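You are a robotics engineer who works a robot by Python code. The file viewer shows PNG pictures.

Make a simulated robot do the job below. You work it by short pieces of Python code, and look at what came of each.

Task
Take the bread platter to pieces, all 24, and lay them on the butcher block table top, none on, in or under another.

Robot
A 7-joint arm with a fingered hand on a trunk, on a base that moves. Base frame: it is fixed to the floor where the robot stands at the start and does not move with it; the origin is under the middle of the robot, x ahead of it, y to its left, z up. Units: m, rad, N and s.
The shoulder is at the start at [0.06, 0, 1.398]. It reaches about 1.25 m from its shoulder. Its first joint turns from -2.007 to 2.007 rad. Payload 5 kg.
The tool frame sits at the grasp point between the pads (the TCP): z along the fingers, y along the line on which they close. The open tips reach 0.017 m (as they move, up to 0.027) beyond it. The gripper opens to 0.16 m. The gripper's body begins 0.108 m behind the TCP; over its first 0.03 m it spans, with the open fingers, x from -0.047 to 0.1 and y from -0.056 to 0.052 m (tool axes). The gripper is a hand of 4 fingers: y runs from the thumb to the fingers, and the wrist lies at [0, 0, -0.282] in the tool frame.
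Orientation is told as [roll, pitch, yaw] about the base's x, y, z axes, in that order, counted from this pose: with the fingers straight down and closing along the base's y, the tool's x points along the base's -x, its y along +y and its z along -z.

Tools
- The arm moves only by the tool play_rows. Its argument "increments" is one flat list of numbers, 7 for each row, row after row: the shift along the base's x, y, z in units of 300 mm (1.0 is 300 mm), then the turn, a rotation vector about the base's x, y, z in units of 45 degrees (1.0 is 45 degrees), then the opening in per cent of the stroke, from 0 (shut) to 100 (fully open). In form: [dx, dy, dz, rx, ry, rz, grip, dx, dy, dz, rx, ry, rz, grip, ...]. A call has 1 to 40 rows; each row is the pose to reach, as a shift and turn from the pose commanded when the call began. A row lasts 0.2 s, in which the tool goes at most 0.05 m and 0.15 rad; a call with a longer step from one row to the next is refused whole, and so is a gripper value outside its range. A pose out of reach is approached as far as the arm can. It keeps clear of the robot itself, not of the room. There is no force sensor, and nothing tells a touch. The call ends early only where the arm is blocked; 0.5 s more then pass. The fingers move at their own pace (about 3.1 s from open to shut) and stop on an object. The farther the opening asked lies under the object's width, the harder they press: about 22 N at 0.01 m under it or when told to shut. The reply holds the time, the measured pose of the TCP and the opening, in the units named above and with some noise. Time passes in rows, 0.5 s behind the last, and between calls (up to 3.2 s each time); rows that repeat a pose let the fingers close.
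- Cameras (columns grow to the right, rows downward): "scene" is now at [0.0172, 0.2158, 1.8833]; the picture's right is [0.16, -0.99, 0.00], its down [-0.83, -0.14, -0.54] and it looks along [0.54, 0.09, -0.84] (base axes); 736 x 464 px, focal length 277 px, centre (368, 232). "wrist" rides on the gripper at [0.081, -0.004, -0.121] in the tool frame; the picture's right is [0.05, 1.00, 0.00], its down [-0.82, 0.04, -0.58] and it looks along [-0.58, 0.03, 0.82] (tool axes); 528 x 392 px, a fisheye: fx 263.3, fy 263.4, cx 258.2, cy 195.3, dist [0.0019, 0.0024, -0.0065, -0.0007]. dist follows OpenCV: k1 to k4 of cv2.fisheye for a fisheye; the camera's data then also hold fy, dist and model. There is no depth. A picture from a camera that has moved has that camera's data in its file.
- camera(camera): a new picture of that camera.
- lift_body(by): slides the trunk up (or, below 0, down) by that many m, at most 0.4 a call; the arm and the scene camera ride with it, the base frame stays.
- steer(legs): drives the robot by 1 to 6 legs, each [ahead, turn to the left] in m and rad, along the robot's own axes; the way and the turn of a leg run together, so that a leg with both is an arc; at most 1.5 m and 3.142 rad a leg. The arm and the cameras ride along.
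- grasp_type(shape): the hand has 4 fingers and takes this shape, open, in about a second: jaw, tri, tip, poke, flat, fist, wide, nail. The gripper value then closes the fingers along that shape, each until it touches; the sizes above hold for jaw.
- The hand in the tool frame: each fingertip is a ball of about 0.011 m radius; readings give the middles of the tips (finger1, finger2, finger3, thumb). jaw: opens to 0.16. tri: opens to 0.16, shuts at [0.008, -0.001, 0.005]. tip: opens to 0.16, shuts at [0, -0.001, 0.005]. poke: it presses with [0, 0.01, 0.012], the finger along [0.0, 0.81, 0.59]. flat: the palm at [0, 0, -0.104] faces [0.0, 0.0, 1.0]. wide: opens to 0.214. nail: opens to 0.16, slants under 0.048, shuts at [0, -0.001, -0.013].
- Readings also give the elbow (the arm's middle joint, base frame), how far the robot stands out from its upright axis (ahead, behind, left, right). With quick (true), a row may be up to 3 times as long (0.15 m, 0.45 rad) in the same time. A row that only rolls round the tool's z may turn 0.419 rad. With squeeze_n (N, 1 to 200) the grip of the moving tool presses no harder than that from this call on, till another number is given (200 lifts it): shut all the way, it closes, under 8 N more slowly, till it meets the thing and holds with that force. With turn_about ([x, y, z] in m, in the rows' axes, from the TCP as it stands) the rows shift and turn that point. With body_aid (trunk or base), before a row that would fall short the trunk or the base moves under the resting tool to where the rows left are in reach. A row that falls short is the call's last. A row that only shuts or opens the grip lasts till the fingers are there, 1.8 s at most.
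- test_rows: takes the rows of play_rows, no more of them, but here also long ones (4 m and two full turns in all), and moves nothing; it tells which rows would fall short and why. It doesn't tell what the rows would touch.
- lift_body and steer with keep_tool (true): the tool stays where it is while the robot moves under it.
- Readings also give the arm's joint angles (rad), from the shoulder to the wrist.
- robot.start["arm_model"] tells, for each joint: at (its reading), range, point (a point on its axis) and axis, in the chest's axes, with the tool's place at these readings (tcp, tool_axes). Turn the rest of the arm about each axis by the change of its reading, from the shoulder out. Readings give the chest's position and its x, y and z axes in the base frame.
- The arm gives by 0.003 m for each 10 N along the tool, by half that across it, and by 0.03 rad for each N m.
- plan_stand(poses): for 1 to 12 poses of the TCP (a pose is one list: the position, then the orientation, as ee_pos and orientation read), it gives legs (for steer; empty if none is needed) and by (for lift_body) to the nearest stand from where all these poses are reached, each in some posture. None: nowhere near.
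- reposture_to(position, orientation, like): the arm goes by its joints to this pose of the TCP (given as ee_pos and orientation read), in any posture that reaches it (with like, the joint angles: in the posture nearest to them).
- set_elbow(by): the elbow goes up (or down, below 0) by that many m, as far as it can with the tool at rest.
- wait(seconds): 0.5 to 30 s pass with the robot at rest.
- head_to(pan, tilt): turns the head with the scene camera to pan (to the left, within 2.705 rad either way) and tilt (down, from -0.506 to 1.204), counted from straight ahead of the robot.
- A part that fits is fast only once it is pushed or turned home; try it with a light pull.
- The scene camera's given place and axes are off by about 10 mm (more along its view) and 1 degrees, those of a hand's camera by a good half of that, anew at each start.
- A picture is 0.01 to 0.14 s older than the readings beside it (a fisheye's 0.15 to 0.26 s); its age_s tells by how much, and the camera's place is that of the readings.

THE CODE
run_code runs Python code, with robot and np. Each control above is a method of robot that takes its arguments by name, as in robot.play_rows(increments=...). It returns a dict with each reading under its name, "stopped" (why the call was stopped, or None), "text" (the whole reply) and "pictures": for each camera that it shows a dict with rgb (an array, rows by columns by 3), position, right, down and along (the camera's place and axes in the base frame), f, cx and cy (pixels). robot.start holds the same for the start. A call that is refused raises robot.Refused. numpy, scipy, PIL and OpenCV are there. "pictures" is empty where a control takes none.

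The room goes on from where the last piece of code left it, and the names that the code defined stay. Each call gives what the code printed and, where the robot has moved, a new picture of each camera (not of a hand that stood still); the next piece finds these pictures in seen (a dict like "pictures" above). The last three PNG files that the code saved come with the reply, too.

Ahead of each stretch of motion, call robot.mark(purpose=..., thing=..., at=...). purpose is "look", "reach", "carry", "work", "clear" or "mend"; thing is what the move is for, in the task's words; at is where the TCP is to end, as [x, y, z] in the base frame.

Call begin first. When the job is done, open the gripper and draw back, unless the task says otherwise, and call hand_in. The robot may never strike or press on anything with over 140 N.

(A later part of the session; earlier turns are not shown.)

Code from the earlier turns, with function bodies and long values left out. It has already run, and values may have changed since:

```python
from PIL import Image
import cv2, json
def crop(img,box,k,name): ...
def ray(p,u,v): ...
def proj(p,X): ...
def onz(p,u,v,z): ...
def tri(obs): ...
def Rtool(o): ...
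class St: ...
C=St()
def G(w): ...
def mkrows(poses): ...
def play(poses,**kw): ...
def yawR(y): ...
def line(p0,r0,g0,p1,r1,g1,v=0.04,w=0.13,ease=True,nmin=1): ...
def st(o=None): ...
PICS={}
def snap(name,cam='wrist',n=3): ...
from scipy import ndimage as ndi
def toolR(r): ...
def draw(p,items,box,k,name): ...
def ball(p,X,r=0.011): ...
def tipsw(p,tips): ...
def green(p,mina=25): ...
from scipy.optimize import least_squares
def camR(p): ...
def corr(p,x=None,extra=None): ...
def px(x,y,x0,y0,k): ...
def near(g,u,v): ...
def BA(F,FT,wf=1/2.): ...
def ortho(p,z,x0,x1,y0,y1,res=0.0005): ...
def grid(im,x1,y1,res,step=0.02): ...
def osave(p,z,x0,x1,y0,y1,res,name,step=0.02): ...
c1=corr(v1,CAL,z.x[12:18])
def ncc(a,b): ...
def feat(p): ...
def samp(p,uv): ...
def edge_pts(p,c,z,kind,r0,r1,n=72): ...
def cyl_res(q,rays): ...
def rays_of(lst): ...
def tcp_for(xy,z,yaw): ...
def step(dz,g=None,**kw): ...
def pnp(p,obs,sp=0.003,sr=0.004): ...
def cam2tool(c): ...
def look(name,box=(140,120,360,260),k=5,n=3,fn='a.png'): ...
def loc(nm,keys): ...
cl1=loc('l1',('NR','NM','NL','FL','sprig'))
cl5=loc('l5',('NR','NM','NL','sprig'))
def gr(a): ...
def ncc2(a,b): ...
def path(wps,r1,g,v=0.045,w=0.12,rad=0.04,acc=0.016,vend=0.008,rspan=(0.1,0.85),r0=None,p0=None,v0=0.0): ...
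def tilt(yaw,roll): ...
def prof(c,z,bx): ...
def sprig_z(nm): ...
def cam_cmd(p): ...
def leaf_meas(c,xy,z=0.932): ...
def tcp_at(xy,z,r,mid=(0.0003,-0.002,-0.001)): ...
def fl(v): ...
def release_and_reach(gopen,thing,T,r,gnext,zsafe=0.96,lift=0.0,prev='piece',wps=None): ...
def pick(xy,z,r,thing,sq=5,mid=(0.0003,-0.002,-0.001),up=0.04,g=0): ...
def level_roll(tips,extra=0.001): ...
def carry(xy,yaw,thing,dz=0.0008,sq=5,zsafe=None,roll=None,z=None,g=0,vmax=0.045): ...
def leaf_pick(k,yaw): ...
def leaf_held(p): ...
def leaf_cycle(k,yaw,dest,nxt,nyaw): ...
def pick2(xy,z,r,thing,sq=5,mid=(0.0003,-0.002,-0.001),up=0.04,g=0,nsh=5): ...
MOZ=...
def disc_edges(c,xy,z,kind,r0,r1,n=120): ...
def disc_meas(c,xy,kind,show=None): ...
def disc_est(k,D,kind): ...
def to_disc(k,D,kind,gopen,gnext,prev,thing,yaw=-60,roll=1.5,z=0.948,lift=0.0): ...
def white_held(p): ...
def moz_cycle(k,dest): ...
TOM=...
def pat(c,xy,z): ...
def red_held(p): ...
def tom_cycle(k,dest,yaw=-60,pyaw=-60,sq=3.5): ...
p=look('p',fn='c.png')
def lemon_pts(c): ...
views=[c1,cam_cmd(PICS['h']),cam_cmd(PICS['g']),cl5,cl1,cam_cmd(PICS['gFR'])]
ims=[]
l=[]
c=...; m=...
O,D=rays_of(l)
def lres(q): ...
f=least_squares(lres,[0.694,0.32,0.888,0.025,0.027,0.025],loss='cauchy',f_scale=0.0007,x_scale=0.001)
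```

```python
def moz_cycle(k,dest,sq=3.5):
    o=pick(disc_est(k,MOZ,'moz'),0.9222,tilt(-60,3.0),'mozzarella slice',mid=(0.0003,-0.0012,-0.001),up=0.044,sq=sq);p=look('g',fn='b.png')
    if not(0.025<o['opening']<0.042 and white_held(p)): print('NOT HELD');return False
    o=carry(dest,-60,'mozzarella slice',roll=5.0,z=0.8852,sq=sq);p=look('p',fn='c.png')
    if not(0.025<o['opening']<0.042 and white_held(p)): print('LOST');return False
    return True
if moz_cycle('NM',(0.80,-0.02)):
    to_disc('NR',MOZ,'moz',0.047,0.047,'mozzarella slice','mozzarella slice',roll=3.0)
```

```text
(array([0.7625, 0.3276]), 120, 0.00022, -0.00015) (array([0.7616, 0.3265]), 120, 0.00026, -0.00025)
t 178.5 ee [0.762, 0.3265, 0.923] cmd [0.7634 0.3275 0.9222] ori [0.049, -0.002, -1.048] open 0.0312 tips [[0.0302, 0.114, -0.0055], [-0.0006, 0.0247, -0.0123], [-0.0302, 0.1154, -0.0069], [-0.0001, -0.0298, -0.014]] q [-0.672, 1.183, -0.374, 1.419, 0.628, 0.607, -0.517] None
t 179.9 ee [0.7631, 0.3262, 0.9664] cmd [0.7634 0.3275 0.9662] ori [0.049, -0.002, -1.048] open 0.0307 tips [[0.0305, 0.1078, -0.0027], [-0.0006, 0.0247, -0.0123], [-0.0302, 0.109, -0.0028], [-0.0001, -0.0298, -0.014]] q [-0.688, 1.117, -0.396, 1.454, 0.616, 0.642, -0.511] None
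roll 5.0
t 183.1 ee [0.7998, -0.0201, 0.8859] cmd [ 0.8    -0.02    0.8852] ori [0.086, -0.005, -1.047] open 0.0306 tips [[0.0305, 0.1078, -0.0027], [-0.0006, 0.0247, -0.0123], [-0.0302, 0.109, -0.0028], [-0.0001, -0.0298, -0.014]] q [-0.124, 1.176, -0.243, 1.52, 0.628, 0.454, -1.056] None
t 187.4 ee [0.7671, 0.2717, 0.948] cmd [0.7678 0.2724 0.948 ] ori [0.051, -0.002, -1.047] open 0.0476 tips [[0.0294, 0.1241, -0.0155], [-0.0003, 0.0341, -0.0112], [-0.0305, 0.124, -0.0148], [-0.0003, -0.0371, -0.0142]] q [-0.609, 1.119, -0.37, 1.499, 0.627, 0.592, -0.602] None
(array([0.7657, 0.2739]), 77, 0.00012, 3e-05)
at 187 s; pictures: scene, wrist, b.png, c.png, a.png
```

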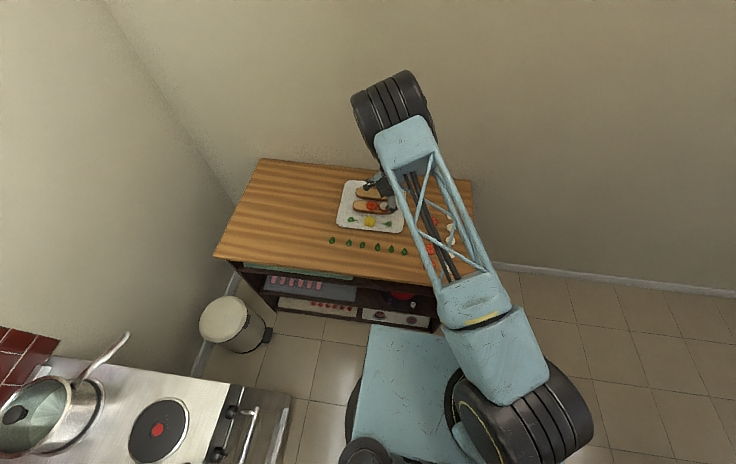

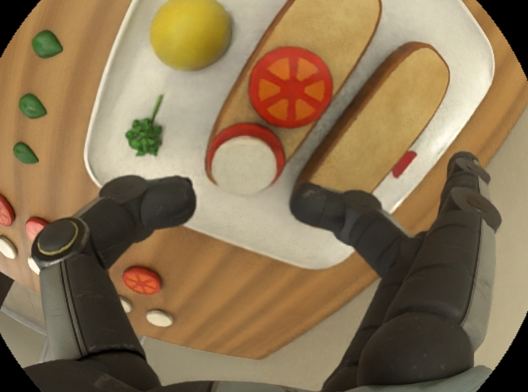

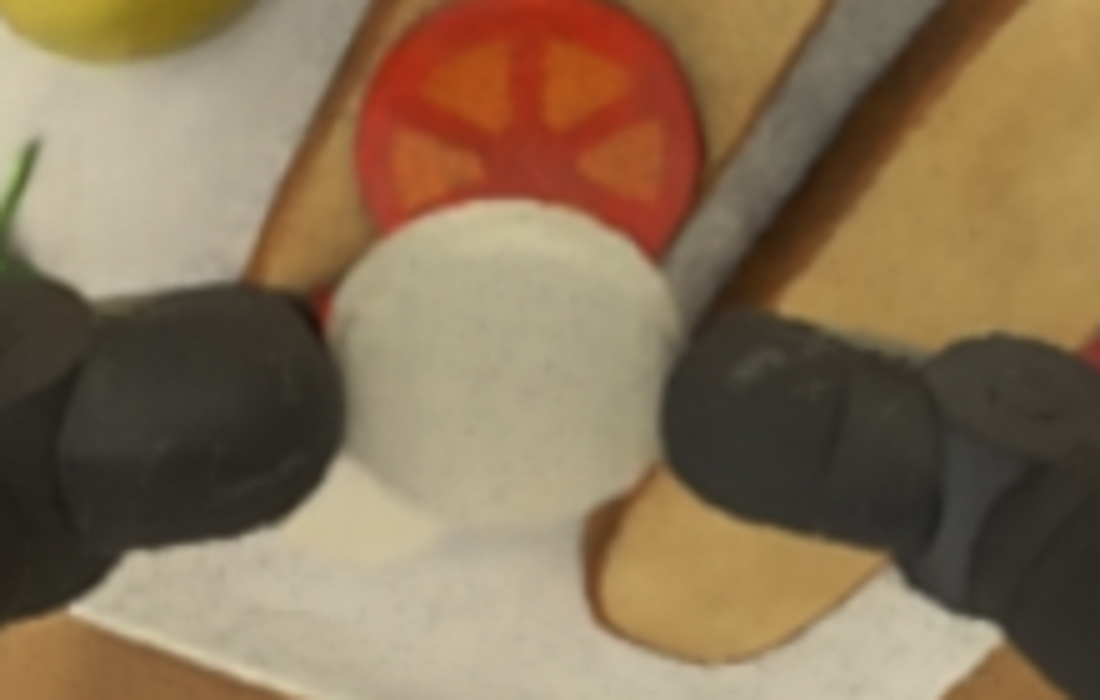

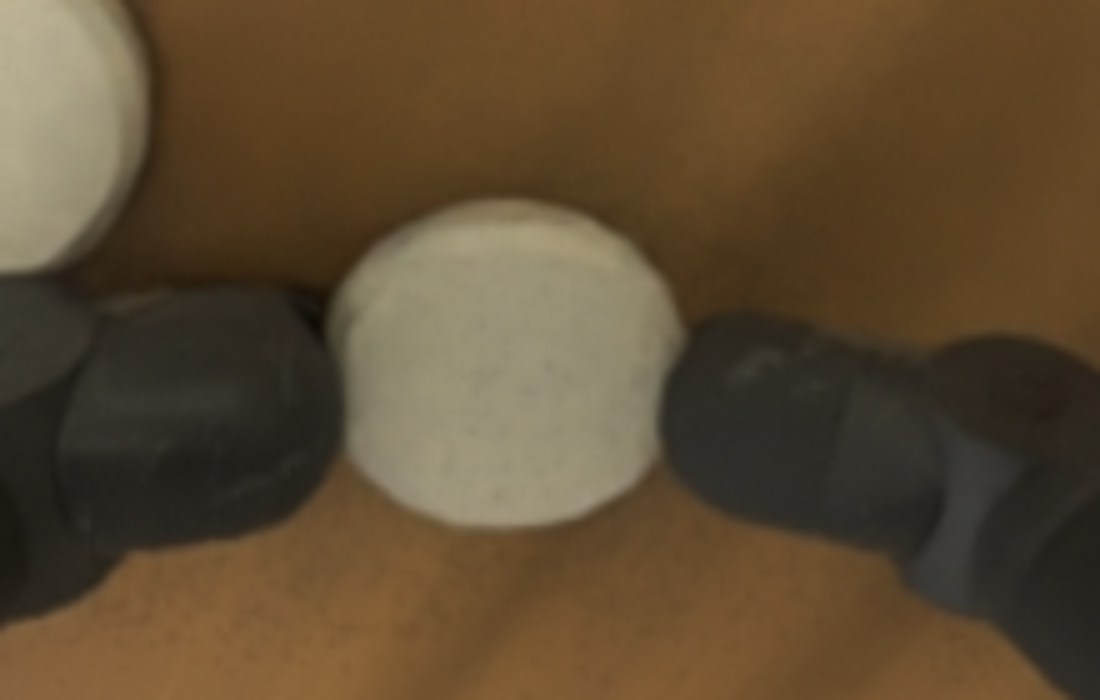

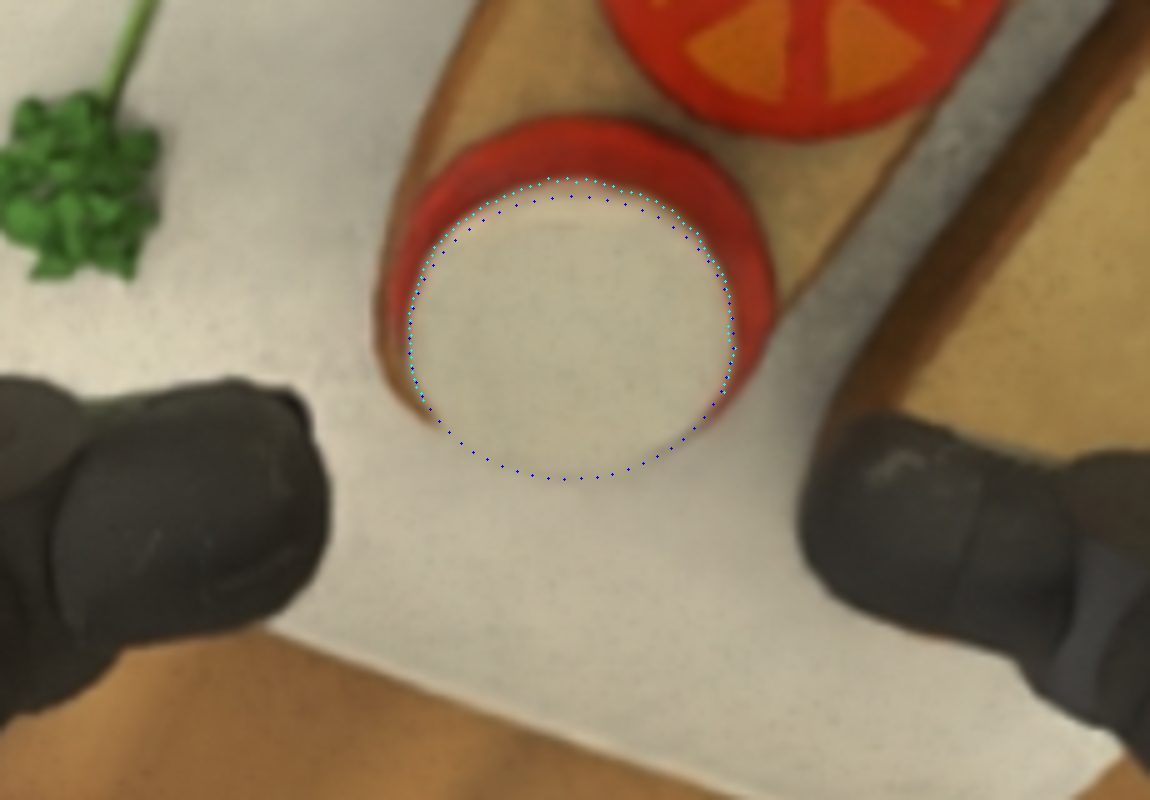

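```python
if moz_cycle('NR',(0.865,-0.02)):
    to_disc('NM',TOM,'tom',0.047,0.051,'mozzarella slice','tomato slice',roll=3.5,z=0.946)
```

```text
(array([0.7657, 0.2739]), 77, 0.00012, 3e-05) (array([0.7654, 0.2726]), 78, 9e-05, 1e-05)
t 189.9 ee [0.7666, 0.2738, 0.9218] cmd [0.7668 0.2737 0.9222] ori [0.051, -0.001, -1.047] open 0.0305 tips [[0.0298, 0.1157, -0.0066], [0.0, 0.0251, -0.012], [-0.0294, 0.1127, -0.0054], [0.0002, -0.0298, -0.0145]] q [-0.599, 1.157, -0.351, 1.478, 0.63, 0.569, -0.602] None
t 191.3 ee [0.7664, 0.2732, 0.967] cmd [0.7668 0.2737 0.9662] ori [0.051, -0.001, -1.047] open 0.0305 tips [[0.0292, 0.1082, -0.0033], [0.0, 0.0251, -0.012], [-0.0302, 0.1089, -0.0027], [0.0002, -0.0298, -0.0145]] q [-0.618, 1.089, -0.379, 1.513, 0.62, 0.607, -0.597] None
roll 5.0
t 194.2 ee [0.8649, -0.0204, 0.8853] cmd [ 0.865  -0.02    0.8852] ori [0.087, -0.002, -1.045] open 0.0305 tips [[0.0292, 0.1082, -0.0033], [0.0, 0.0251, -0.012], [-0.0302, 0.1089, -0.0027], [0.0002, -0.0298, -0.0145]] q [-0.141, 1.267, -0.305, 1.297, 0.607, 0.597, -0.974] None
t 198.7 ee [0.7667, 0.3257, 0.9452] cmd [0.7662 0.3257 0.946 ] ori [0.065, -0.007, -1.048] open 0.05 tips [[0.0298, 0.1246, -0.0148], [-0.0003, 0.0352, -0.0091], [-0.0301, 0.1225, -0.0124], [-0.0006, -0.0377, -0.0123]] q [-0.674, 1.143, -0.375, 1.443, 0.618, 0.606, -0.517] None
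(array([0.7631, 0.3281]), 113, 0.00025, 0.00025)
at 199 s; pictures: scene, wrist, b.png, c.png, a.png
```

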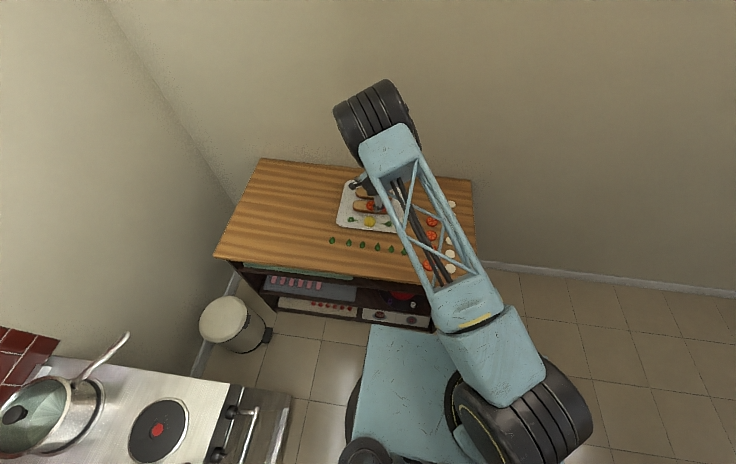

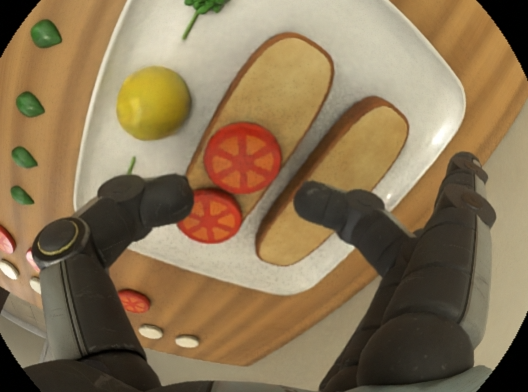

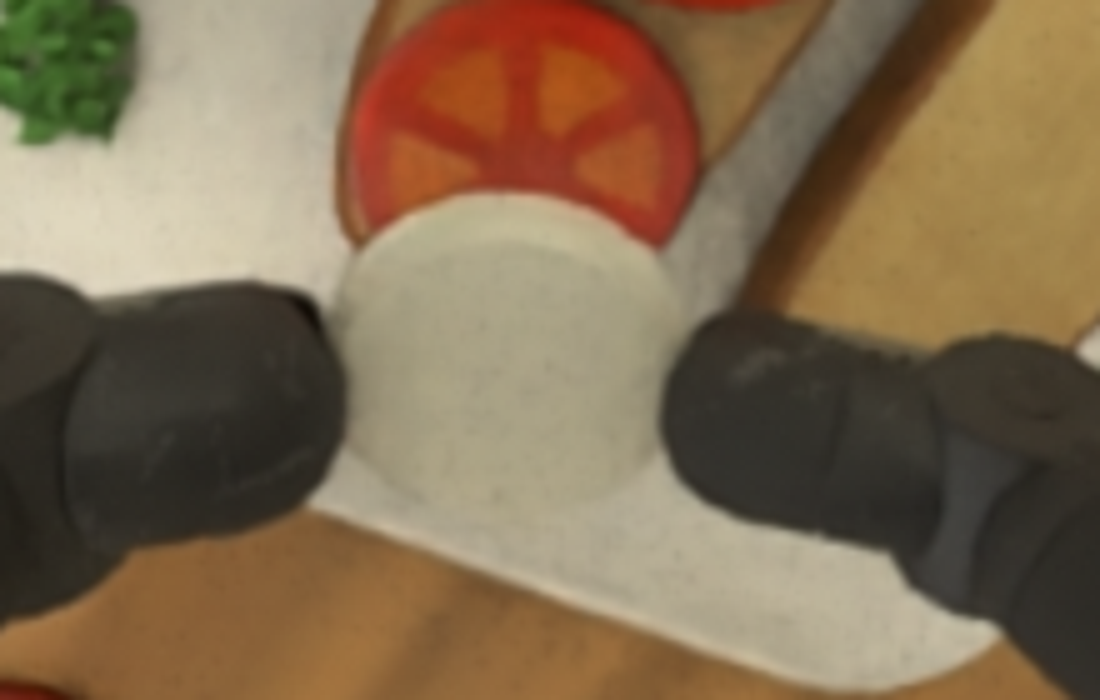

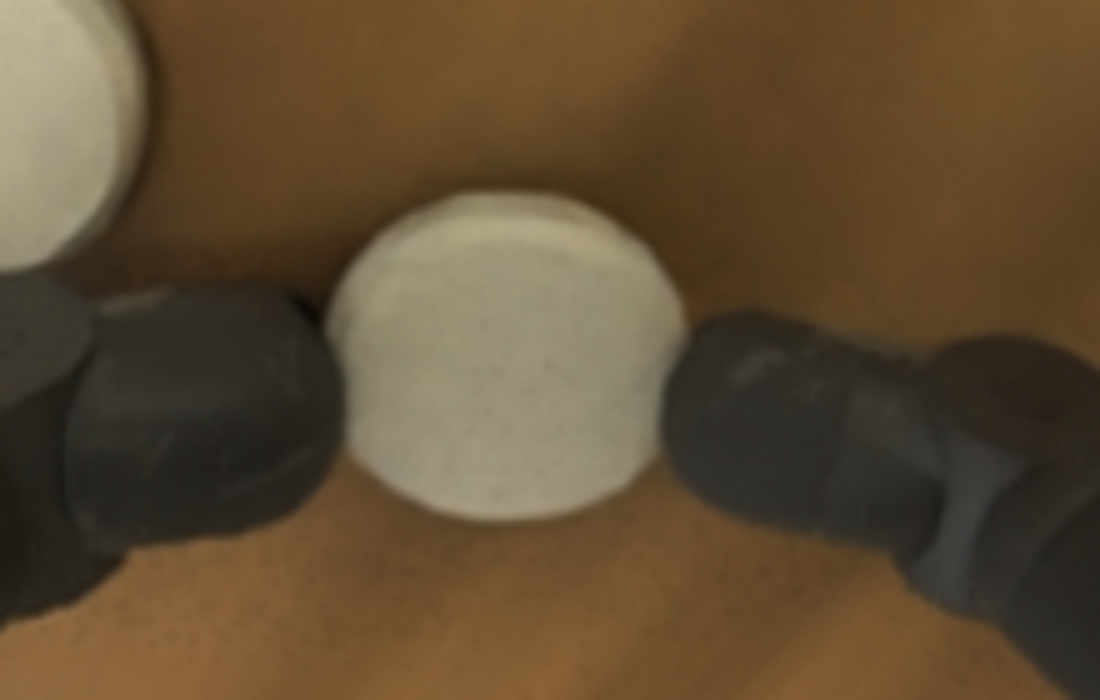

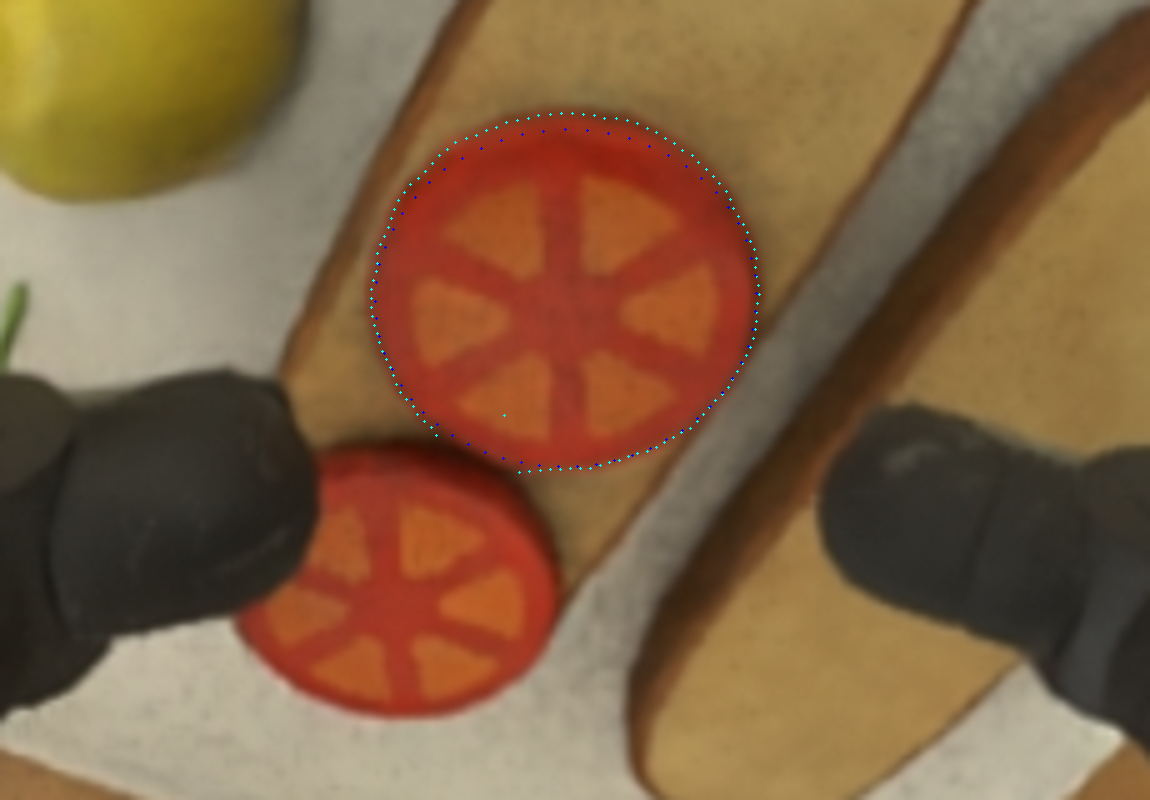

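```python
PICS['hNMt']=PICS['h']
if tom_cycle('NM',(0.818,0.06)):
    PICS['gNMt']=PICS['g']
    to_disc('NR',TOM,'tom',0.051,0.051,'tomato slice','tomato slice',roll=3.5,z=0.946)
```

```text
(array([0.7631, 0.3281]), 113, 0.00025, 0.00025) (array([0.7631, 0.3294]), 113, 0.00013, -4e-05)
t 201.0 ee [0.764, 0.3296, 0.9143] cmd [0.7646 0.3291 0.9138] ori [0.065, -0.005, -1.048] open 0.0394 tips [[0.0297, 0.1164, -0.0067], [0.0002, 0.0301, -0.0122], [-0.0302, 0.1114, -0.0038], [-0.0005, -0.0345, -0.0142]] q [-0.67, 1.196, -0.367, 1.415, 0.639, 0.583, -0.524] None
t 202.3 ee [0.7651, 0.3277, 0.9627] cmd [0.7646 0.3291 0.9638] ori [0.058, -0.003, -1.049] open 0.0392 tips [[0.0303, 0.1084, -0.003], [0.0002, 0.0296, -0.0116], [-0.0301, 0.1121, -0.0049], [-0.0005, -0.0345, -0.0142]] q [-0.691, 1.122, -0.4, 1.45, 0.628, 0.637, -0.518] None
roll 5.5
t 205.0 ee [0.8179, 0.0597, 0.8851] cmd [0.818  0.06   0.8852] ori [0.098, 0.003, -1.044] open 0.0392 tips [[0.0303, 0.1084, -0.003], [0.0002, 0.0296, -0.0116], [-0.0301, 0.1121, -0.0049], [-0.0005, -0.0345, -0.0142]] q [-0.237, 1.196, -0.258, 1.468, 0.634, 0.48, -0.939] None
t 209.0 ee [0.7686, 0.2728, 0.9452] cmd [0.7689 0.2718 0.946 ] ori [0.068, -0.001, -1.048] open 0.0506 tips [[0.0302, 0.1237, -0.0149], [0.0003, 0.0367, -0.0094], [-0.0296, 0.125, -0.0154], [-0.0003, -0.0377, -0.0125]] q [-0.602, 1.119, -0.361, 1.506, 0.641, 0.571, -0.621] None
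(array([0.7657, 0.2742]), 120, 0.00025, -0.00014)
at 209 s; pictures: scene, wrist, b.png, c.png, a.png
```

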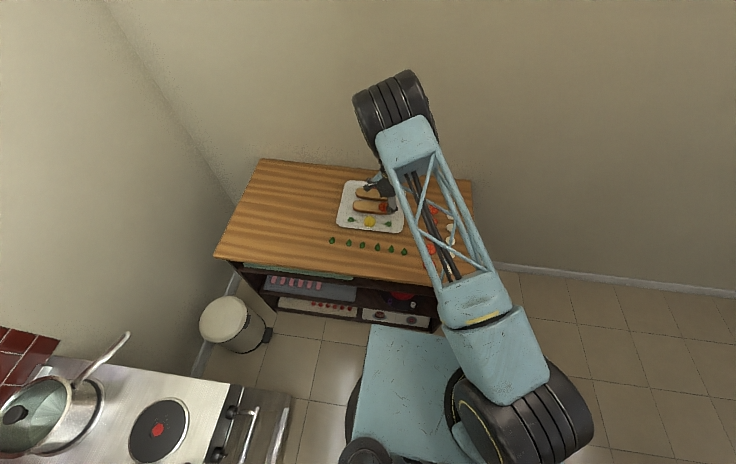

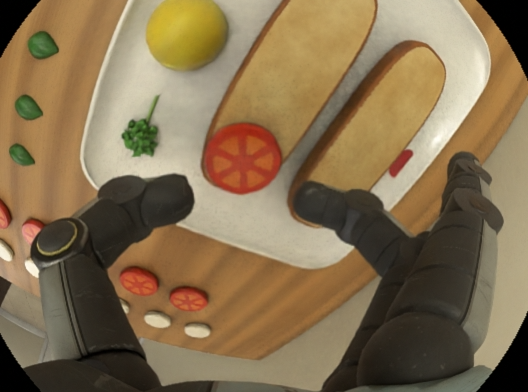

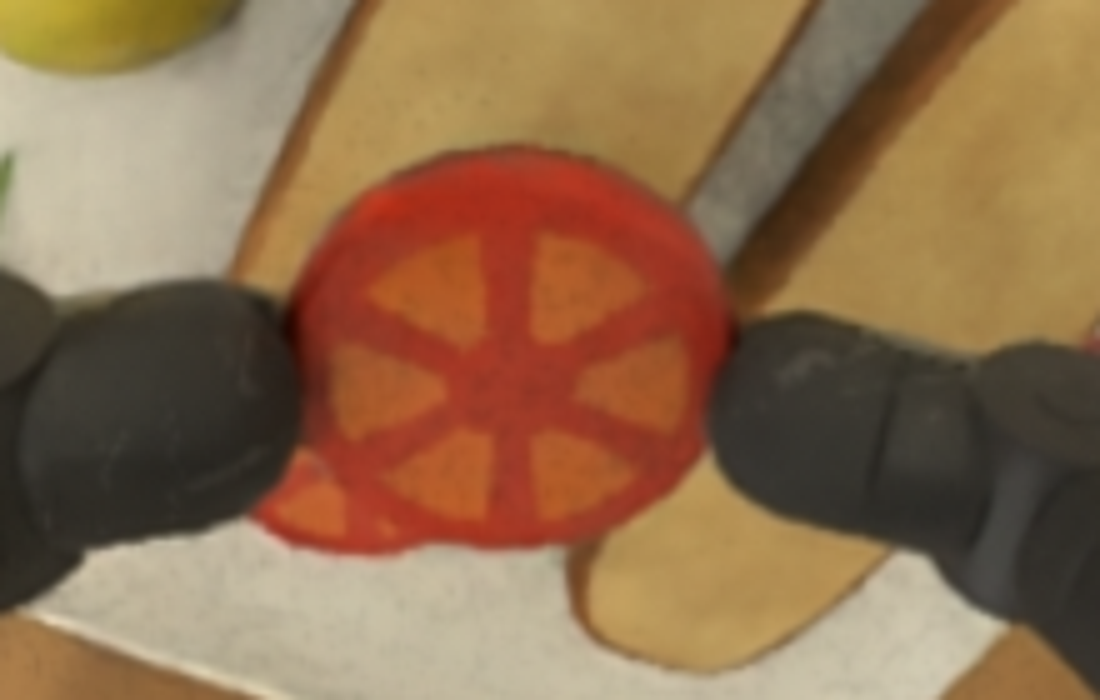

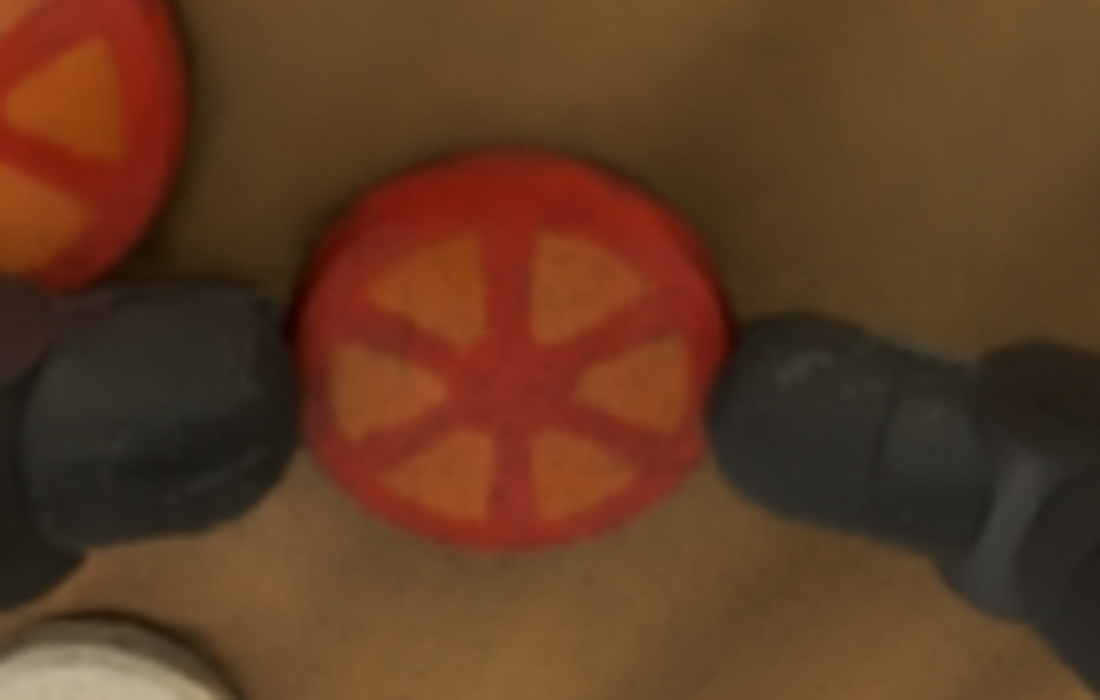

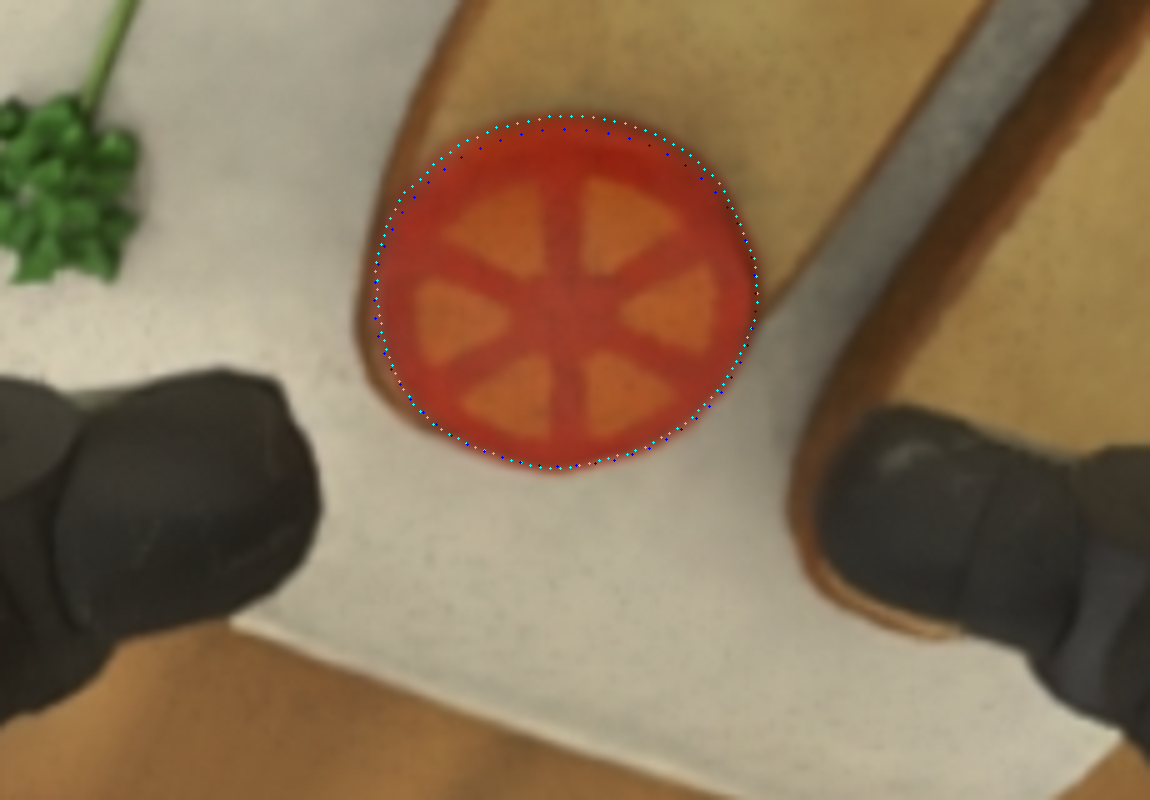

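```python
ok=tom_cycle('NR',(0.886,0.06),pyaw=-54);PICS['gNRt']=PICS['g'];print(ok)
a=grid(ortho(cam_cmd(PICS['gNMt']),0.9135,0.71,0.89,0.22,0.44,0.00025),0.89,0.44,0.00025,0.01)
b=grid(ortho(cam_cmd(PICS['gNRt']),0.9135,0.71,0.89,0.22,0.44,0.00025),0.89,0.44,0.00025,0.01)
Image.fromarray(np.hstack([a,b])).save('a.png')
```

```text
(array([0.7657, 0.2742]), 120, 0.00025, -0.00014) (array([0.765 , 0.2736]), 120, 0.00031, -0.00031)
t 211.2 ee [0.7665, 0.2757, 0.9126] cmd [0.7669 0.2745 0.9138] ori [0.062, 0.002, -1.049] open 0.0439 tips [[0.0297, 0.114, -0.0056], [0.0009, 0.029, -0.0115], [-0.03, 0.1135, -0.0049], [0.0003, -0.0351, -0.0142]] q [-0.593, 1.168, -0.339, 1.48, 0.646, 0.543, -0.62] None
t 212.6 ee [0.7663, 0.2735, 0.9643] cmd [0.7669 0.2745 0.9638] ori [0.066, 0.003, -1.047] open 0.0436 tips [[0.0299, 0.1114, -0.0042], [0.0009, 0.029, -0.0115], [-0.0302, 0.1084, -0.0024], [0.0003, -0.0351, -0.0142]] q [-0.618, 1.093, -0.377, 1.522, 0.644, 0.588, -0.62] None
roll 5.5
t 215.0 ee [0.8849, 0.0602, 0.8847] cmd [0.886  0.06   0.8852] ori [0.096, 0.003, -0.947] open 0.0434 tips [[0.0299, 0.1114, -0.0042], [0.0009, 0.029, -0.0115], [-0.0297, 0.1081, -0.003], [-0.0003, -0.037, -0.015]] q [-0.229, 1.292, -0.307, 1.22, 0.595, 0.641, -0.951] None
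True
at 215 s; pictures: scene, wrist, b.png, c.png, a.png
```

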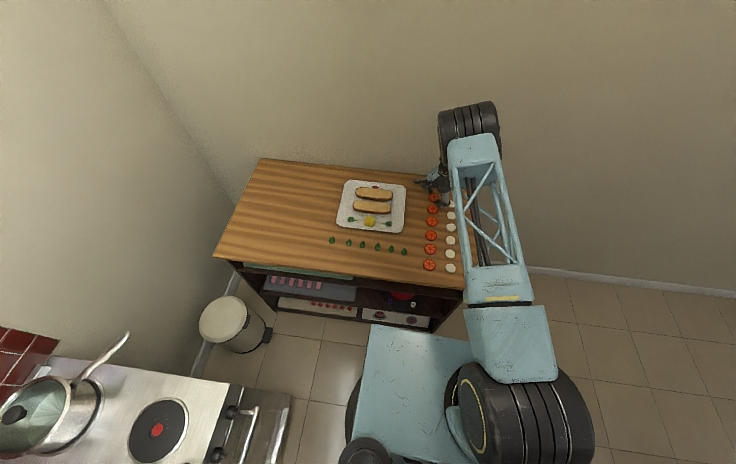

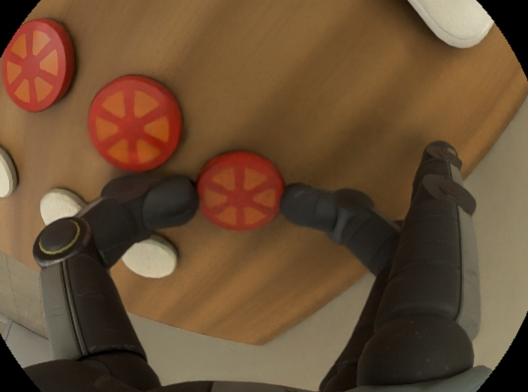

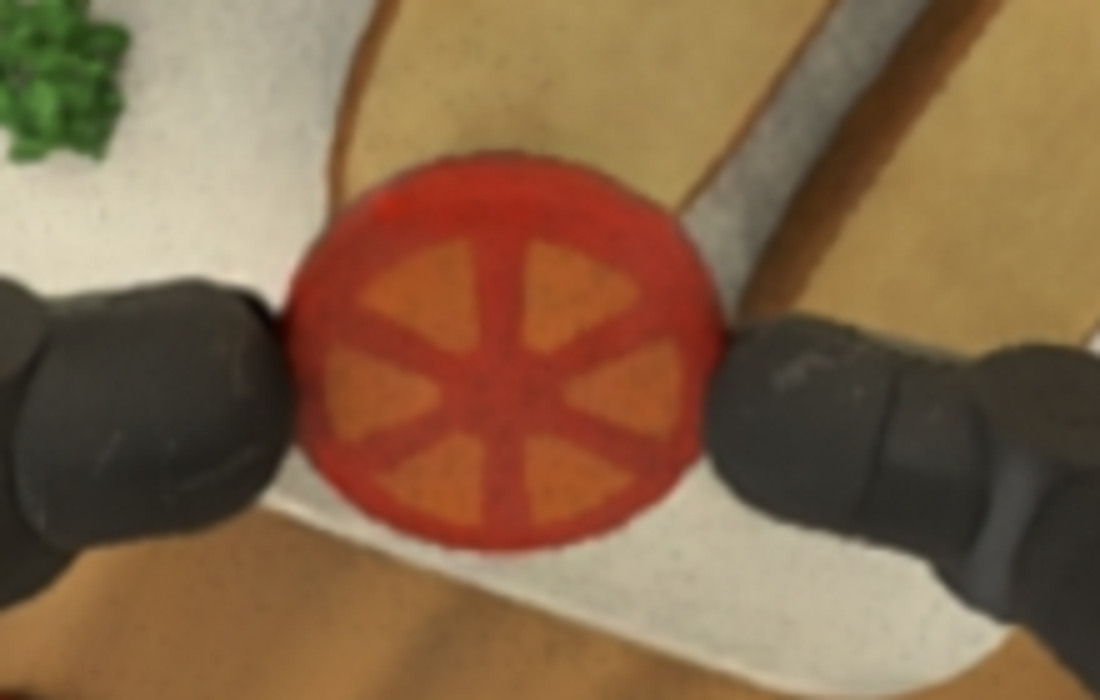

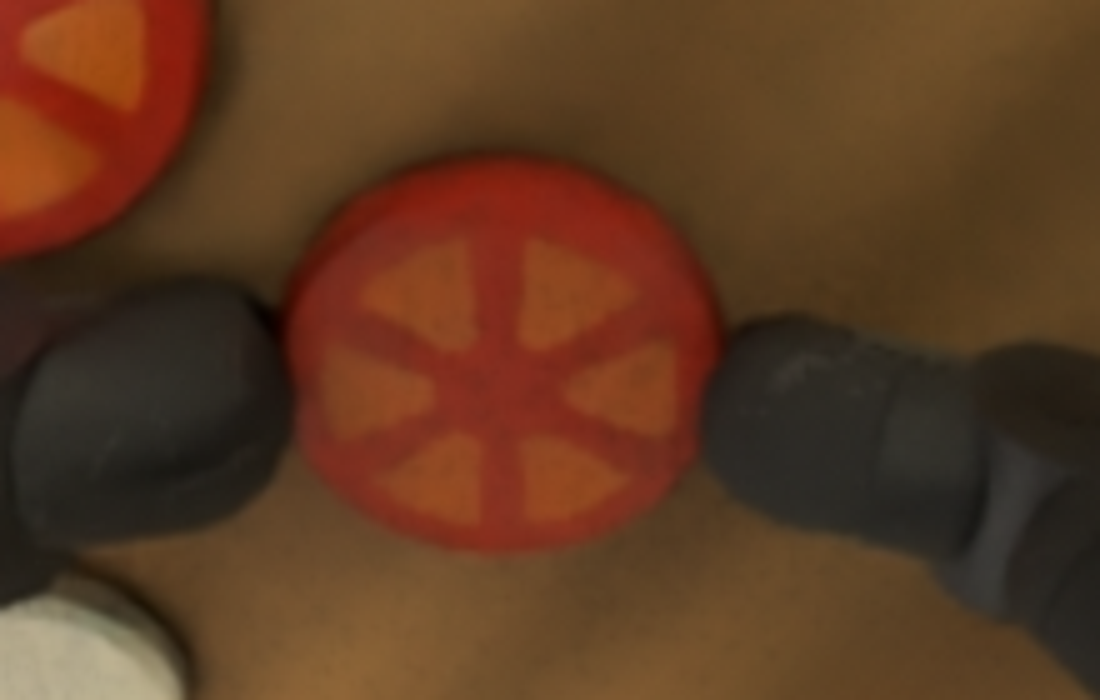

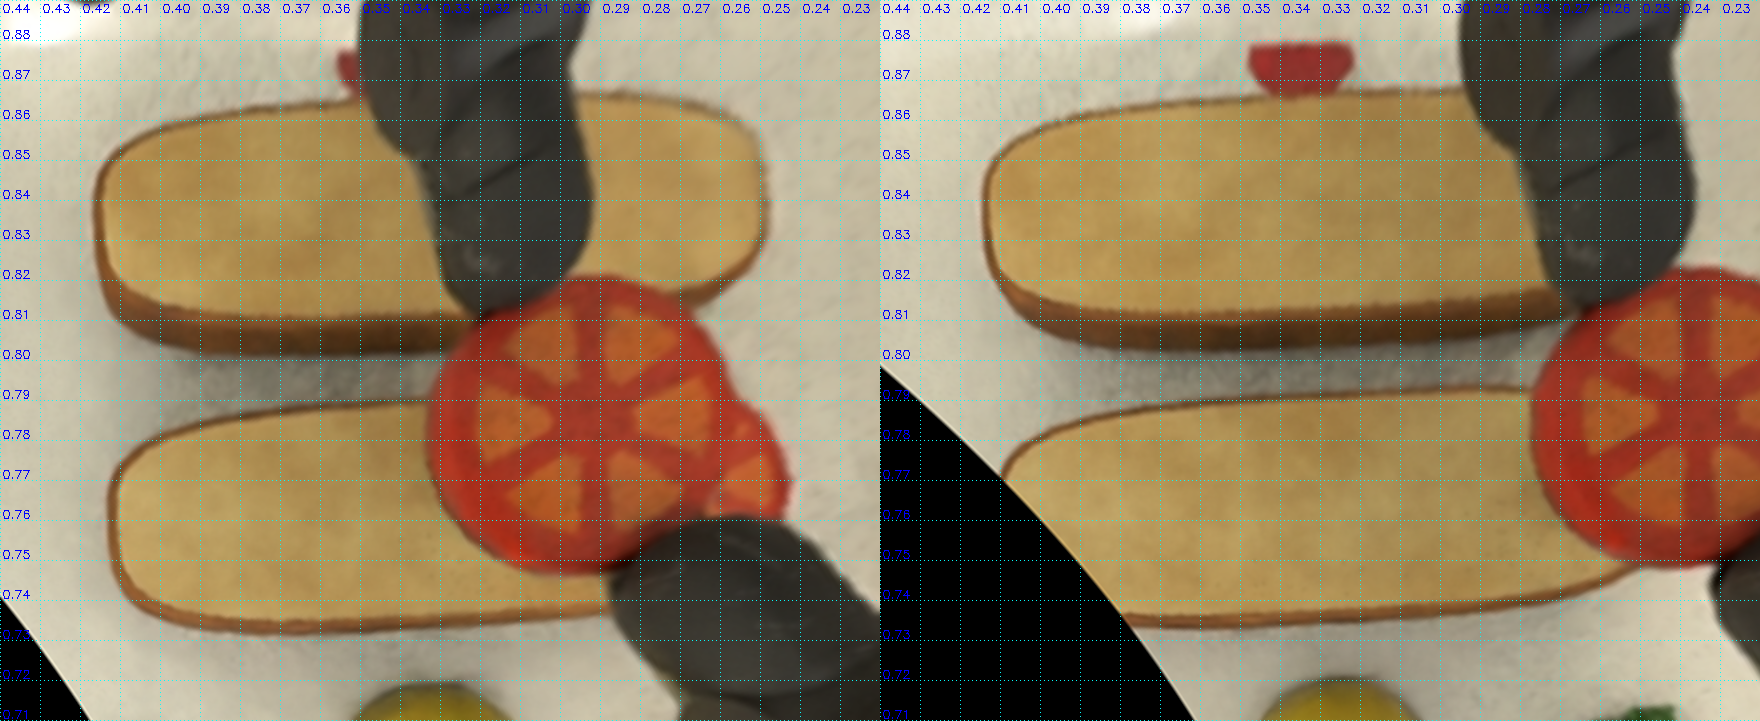

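```python
BR={'N':np.array([0.7625,0.3285]),'F':np.array([0.838,0.333])}
rB=tilt(2.5,0)
print(robot.test_rows(increments=mkrows([([0.7625,0.3285,0.98],rB,30),([0.545,0.685,0.96],yawR(0),30),([0.545,0.685,0.9],yawR(0),30),([0.635,0.68,0.96],yawR(0),30),([0.635,0.68,0.9],yawR(0),30),([0.72,0.54,0.88],yawR(-90),30)]))['text'])
T=np.array([0.7625,0.3295,0.975])
o=release_and_reach(G(0.051),'bread',T,rB,G(0.13),prev='tomato slice',wps=[[C.p[0]-0.003,C.p[1]+0.005,0.975],T])
o=robot.grasp_type(shape='wide');C.g=100.;C.last=o;st()
p=snap('h');c=cam_cmd(p)
osave(c,0.9135,0.68,0.89,0.2,0.46,0.0003,'a.png',0.01)
```

```text
every row is in reach
fingertips at the last pose, as now bent (base frame): [[0.831, 0.57, 0.884], [0.749, 0.54, 0.892], [0.828, 0.51, 0.883], [0.684, 0.54, 0.894]]
t 219.9 ee [0.7616, 0.3295, 0.9739] cmd [0.7625 0.3295 0.975 ] ori [-0.001, 0.0, 0.044] open 0.1297 tips [[0.0299, 0.1251, -0.0159], [-0.0001, 0.0756, 0.0079], [-0.0301, 0.1219, -0.0128], [0.0001, -0.0784, 0.0051]] q [-0.559, 1.089, -0.188, 1.408, 0.269, 0.67, -1.358] None
t 220.8 ee [0.7619, 0.3293, 0.9734] cmd [0.7625 0.3295 0.975 ] ori [-0.001, 0.0, 0.044] open 0.2113 tips [[0.03, 0.119, -0.0126], [-0.0003, 0.1172, -0.0105], [-0.0296, 0.117, -0.0098], [0.0005, -0.1169, -0.0141]] q [-0.557, 1.089, -0.187, 1.407, 0.269, 0.67, -1.358] None
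at 221 s; pictures: scene, wrist, a.png
```

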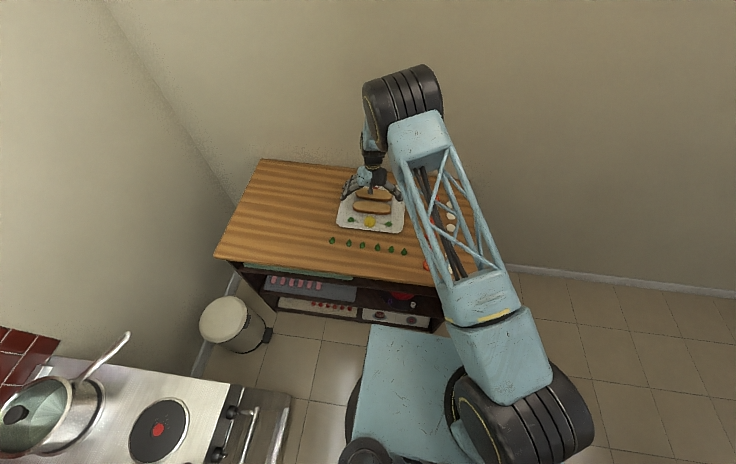

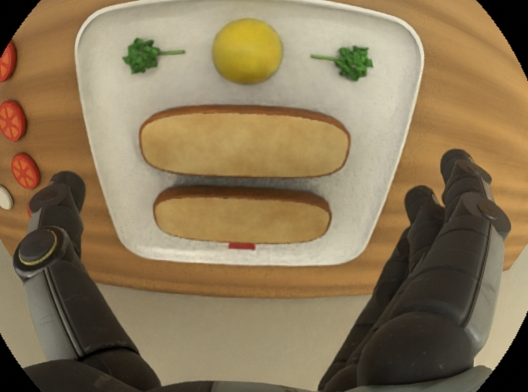

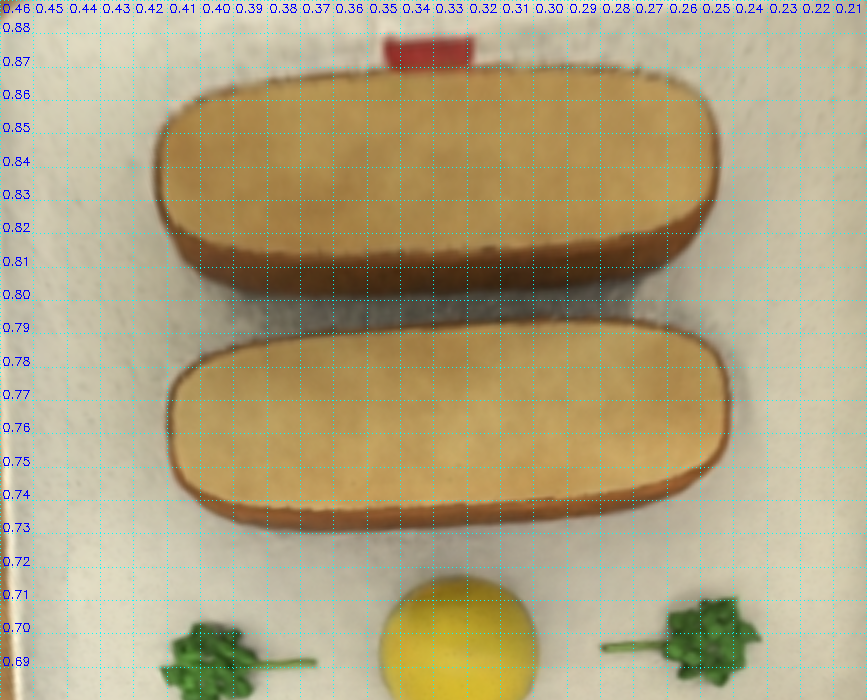

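```python
BR={'N':np.array([0.7642,0.3255]),'F':np.array([0.8395,0.3295])}
GW=lambda w: float(w/0.214*100)
robot.mark(purpose='reach',thing='bread',at=[0.7642,0.3255,0.905])
o=play(line(C.p,C.r,C.g,[0.7642,0.3258,0.935],rB,GW(0.188),v=0.015));st()
p=snap('h');crop(p['rgb'],(0,60,528,300),3,'a.png')
```

```text
t 222.0 ee [0.7628, 0.3253, 0.9355] cmd [0.7642 0.3258 0.935 ] ori [-0.001, 0.002, 0.044] open 0.1875 tips [[0.0306, 0.1048, -0.0029], [-0.0003, 0.1053, -0.0023], [-0.0301, 0.105, -0.0028], [-0.0008, -0.1074, -0.0054]] q [-0.552, 1.148, -0.188, 1.381, 0.29, 0.642, -1.375] None
at 222 s; pictures: scene, wrist, a.png
```

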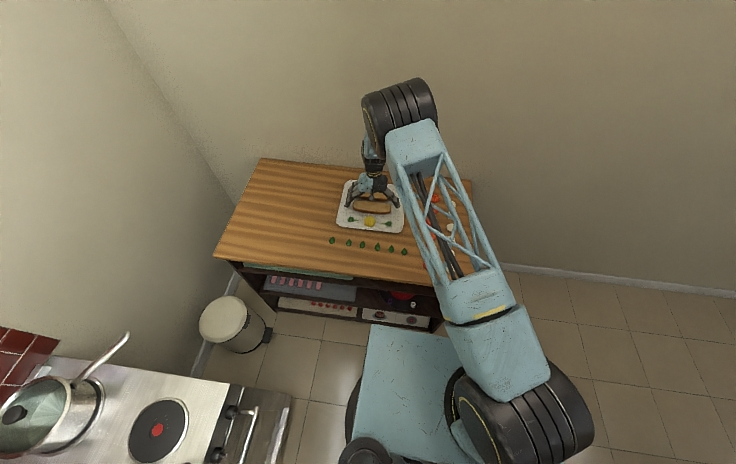

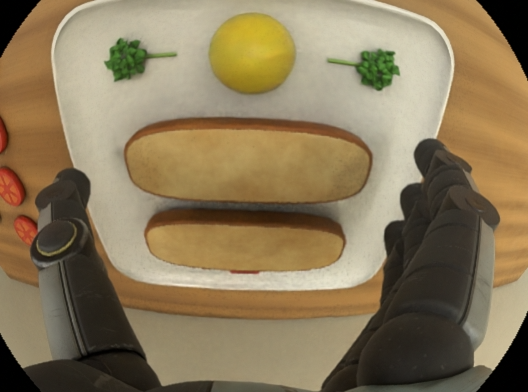

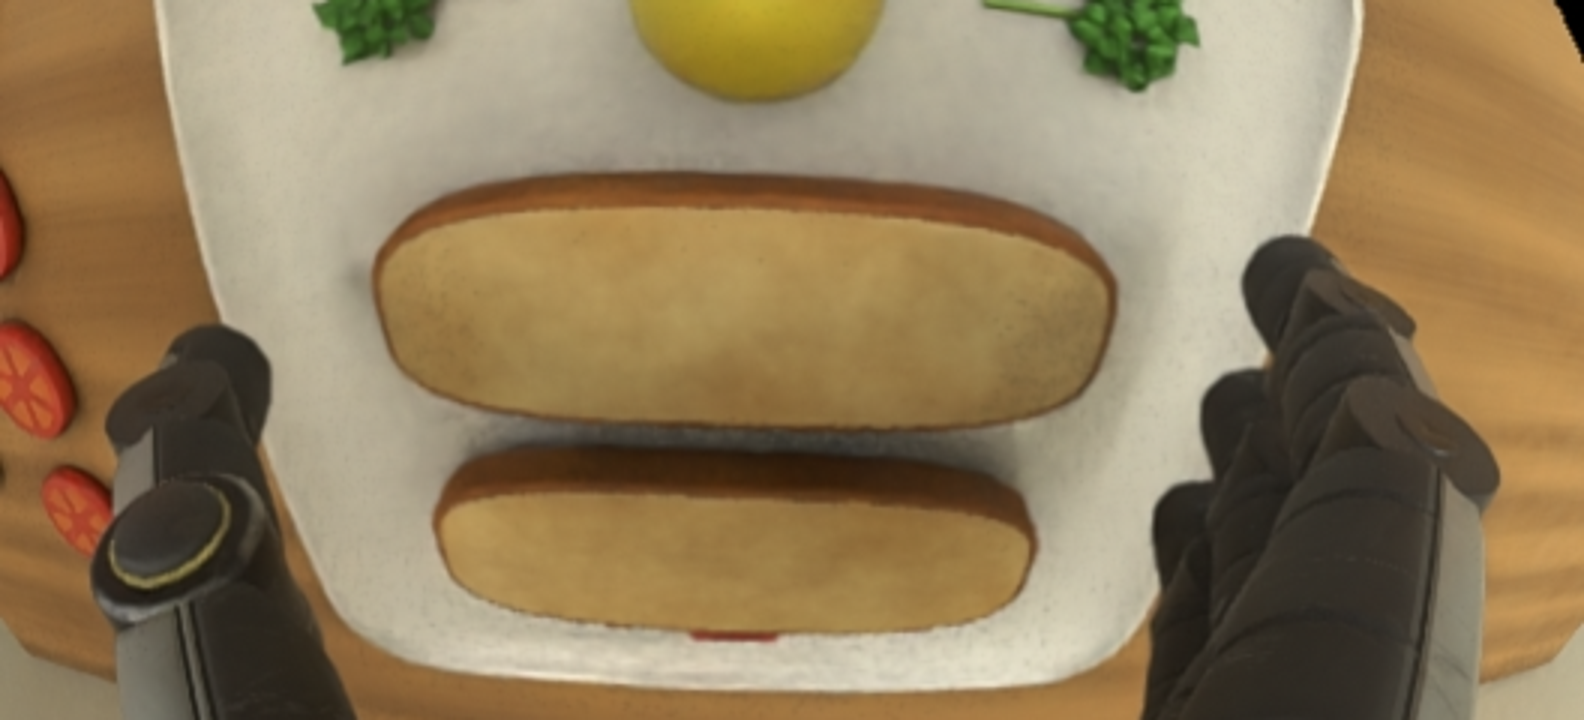

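```python
rB=tilt(2.5,0.8)
def bread_pick(k):
    T=tcp_at(BR[k],0.9075,rB,(0,-0.001,0))
    robot.mark(purpose='reach',thing='bread',at=fl(T))
    h=C.p[2]-T[2]
    rows=[(T+[0,0,h*f],rB,C.g) for f in (0.6,0.25,0.05,0.0)]+[(T,rB,GW(0.15))]
    o=play(rows,squeeze_n=8);st()
    robot.mark(purpose='carry',thing='bread',at=fl(T+[0,0,0.06]))
    o=play([(T+[0,0,d],rB,C.g) for d in (0.006,0.016,0.035,0.06)],squeeze_n=8);st()
    p=snap('g');crop(p['rgb'],(0,60,528,300),3,'a.png');return o
o=bread_pick('N')
```

```text
t 224.0 ee [0.7653, 0.3264, 0.9081] cmd [0.7642 0.3265 0.9075] ori [0.011, 0.002, 0.043] open 0.1653 tips [[0.0296, 0.0906, 0.0049], [0.0002, 0.097, 0.0032], [-0.0302, 0.0933, 0.0056], [-0.0002, -0.0981, 0.0028]] q [-0.534, 1.19, -0.168, 1.356, 0.291, 0.616, -1.382] None
t 226.0 ee [0.7654, 0.3265, 0.9678] cmd [0.7642 0.3265 0.9675] ori [0.013, 0.002, 0.043] open 0.1611 tips [[0.0299, 0.0876, 0.0068], [0.0003, 0.0974, 0.004], [-0.0301, 0.0887, 0.0066], [0.0002, -0.0966, 0.0022]] q [-0.545, 1.098, -0.185, 1.403, 0.288, 0.665, -1.384] None
at 226 s; pictures: scene, wrist, a.png
```

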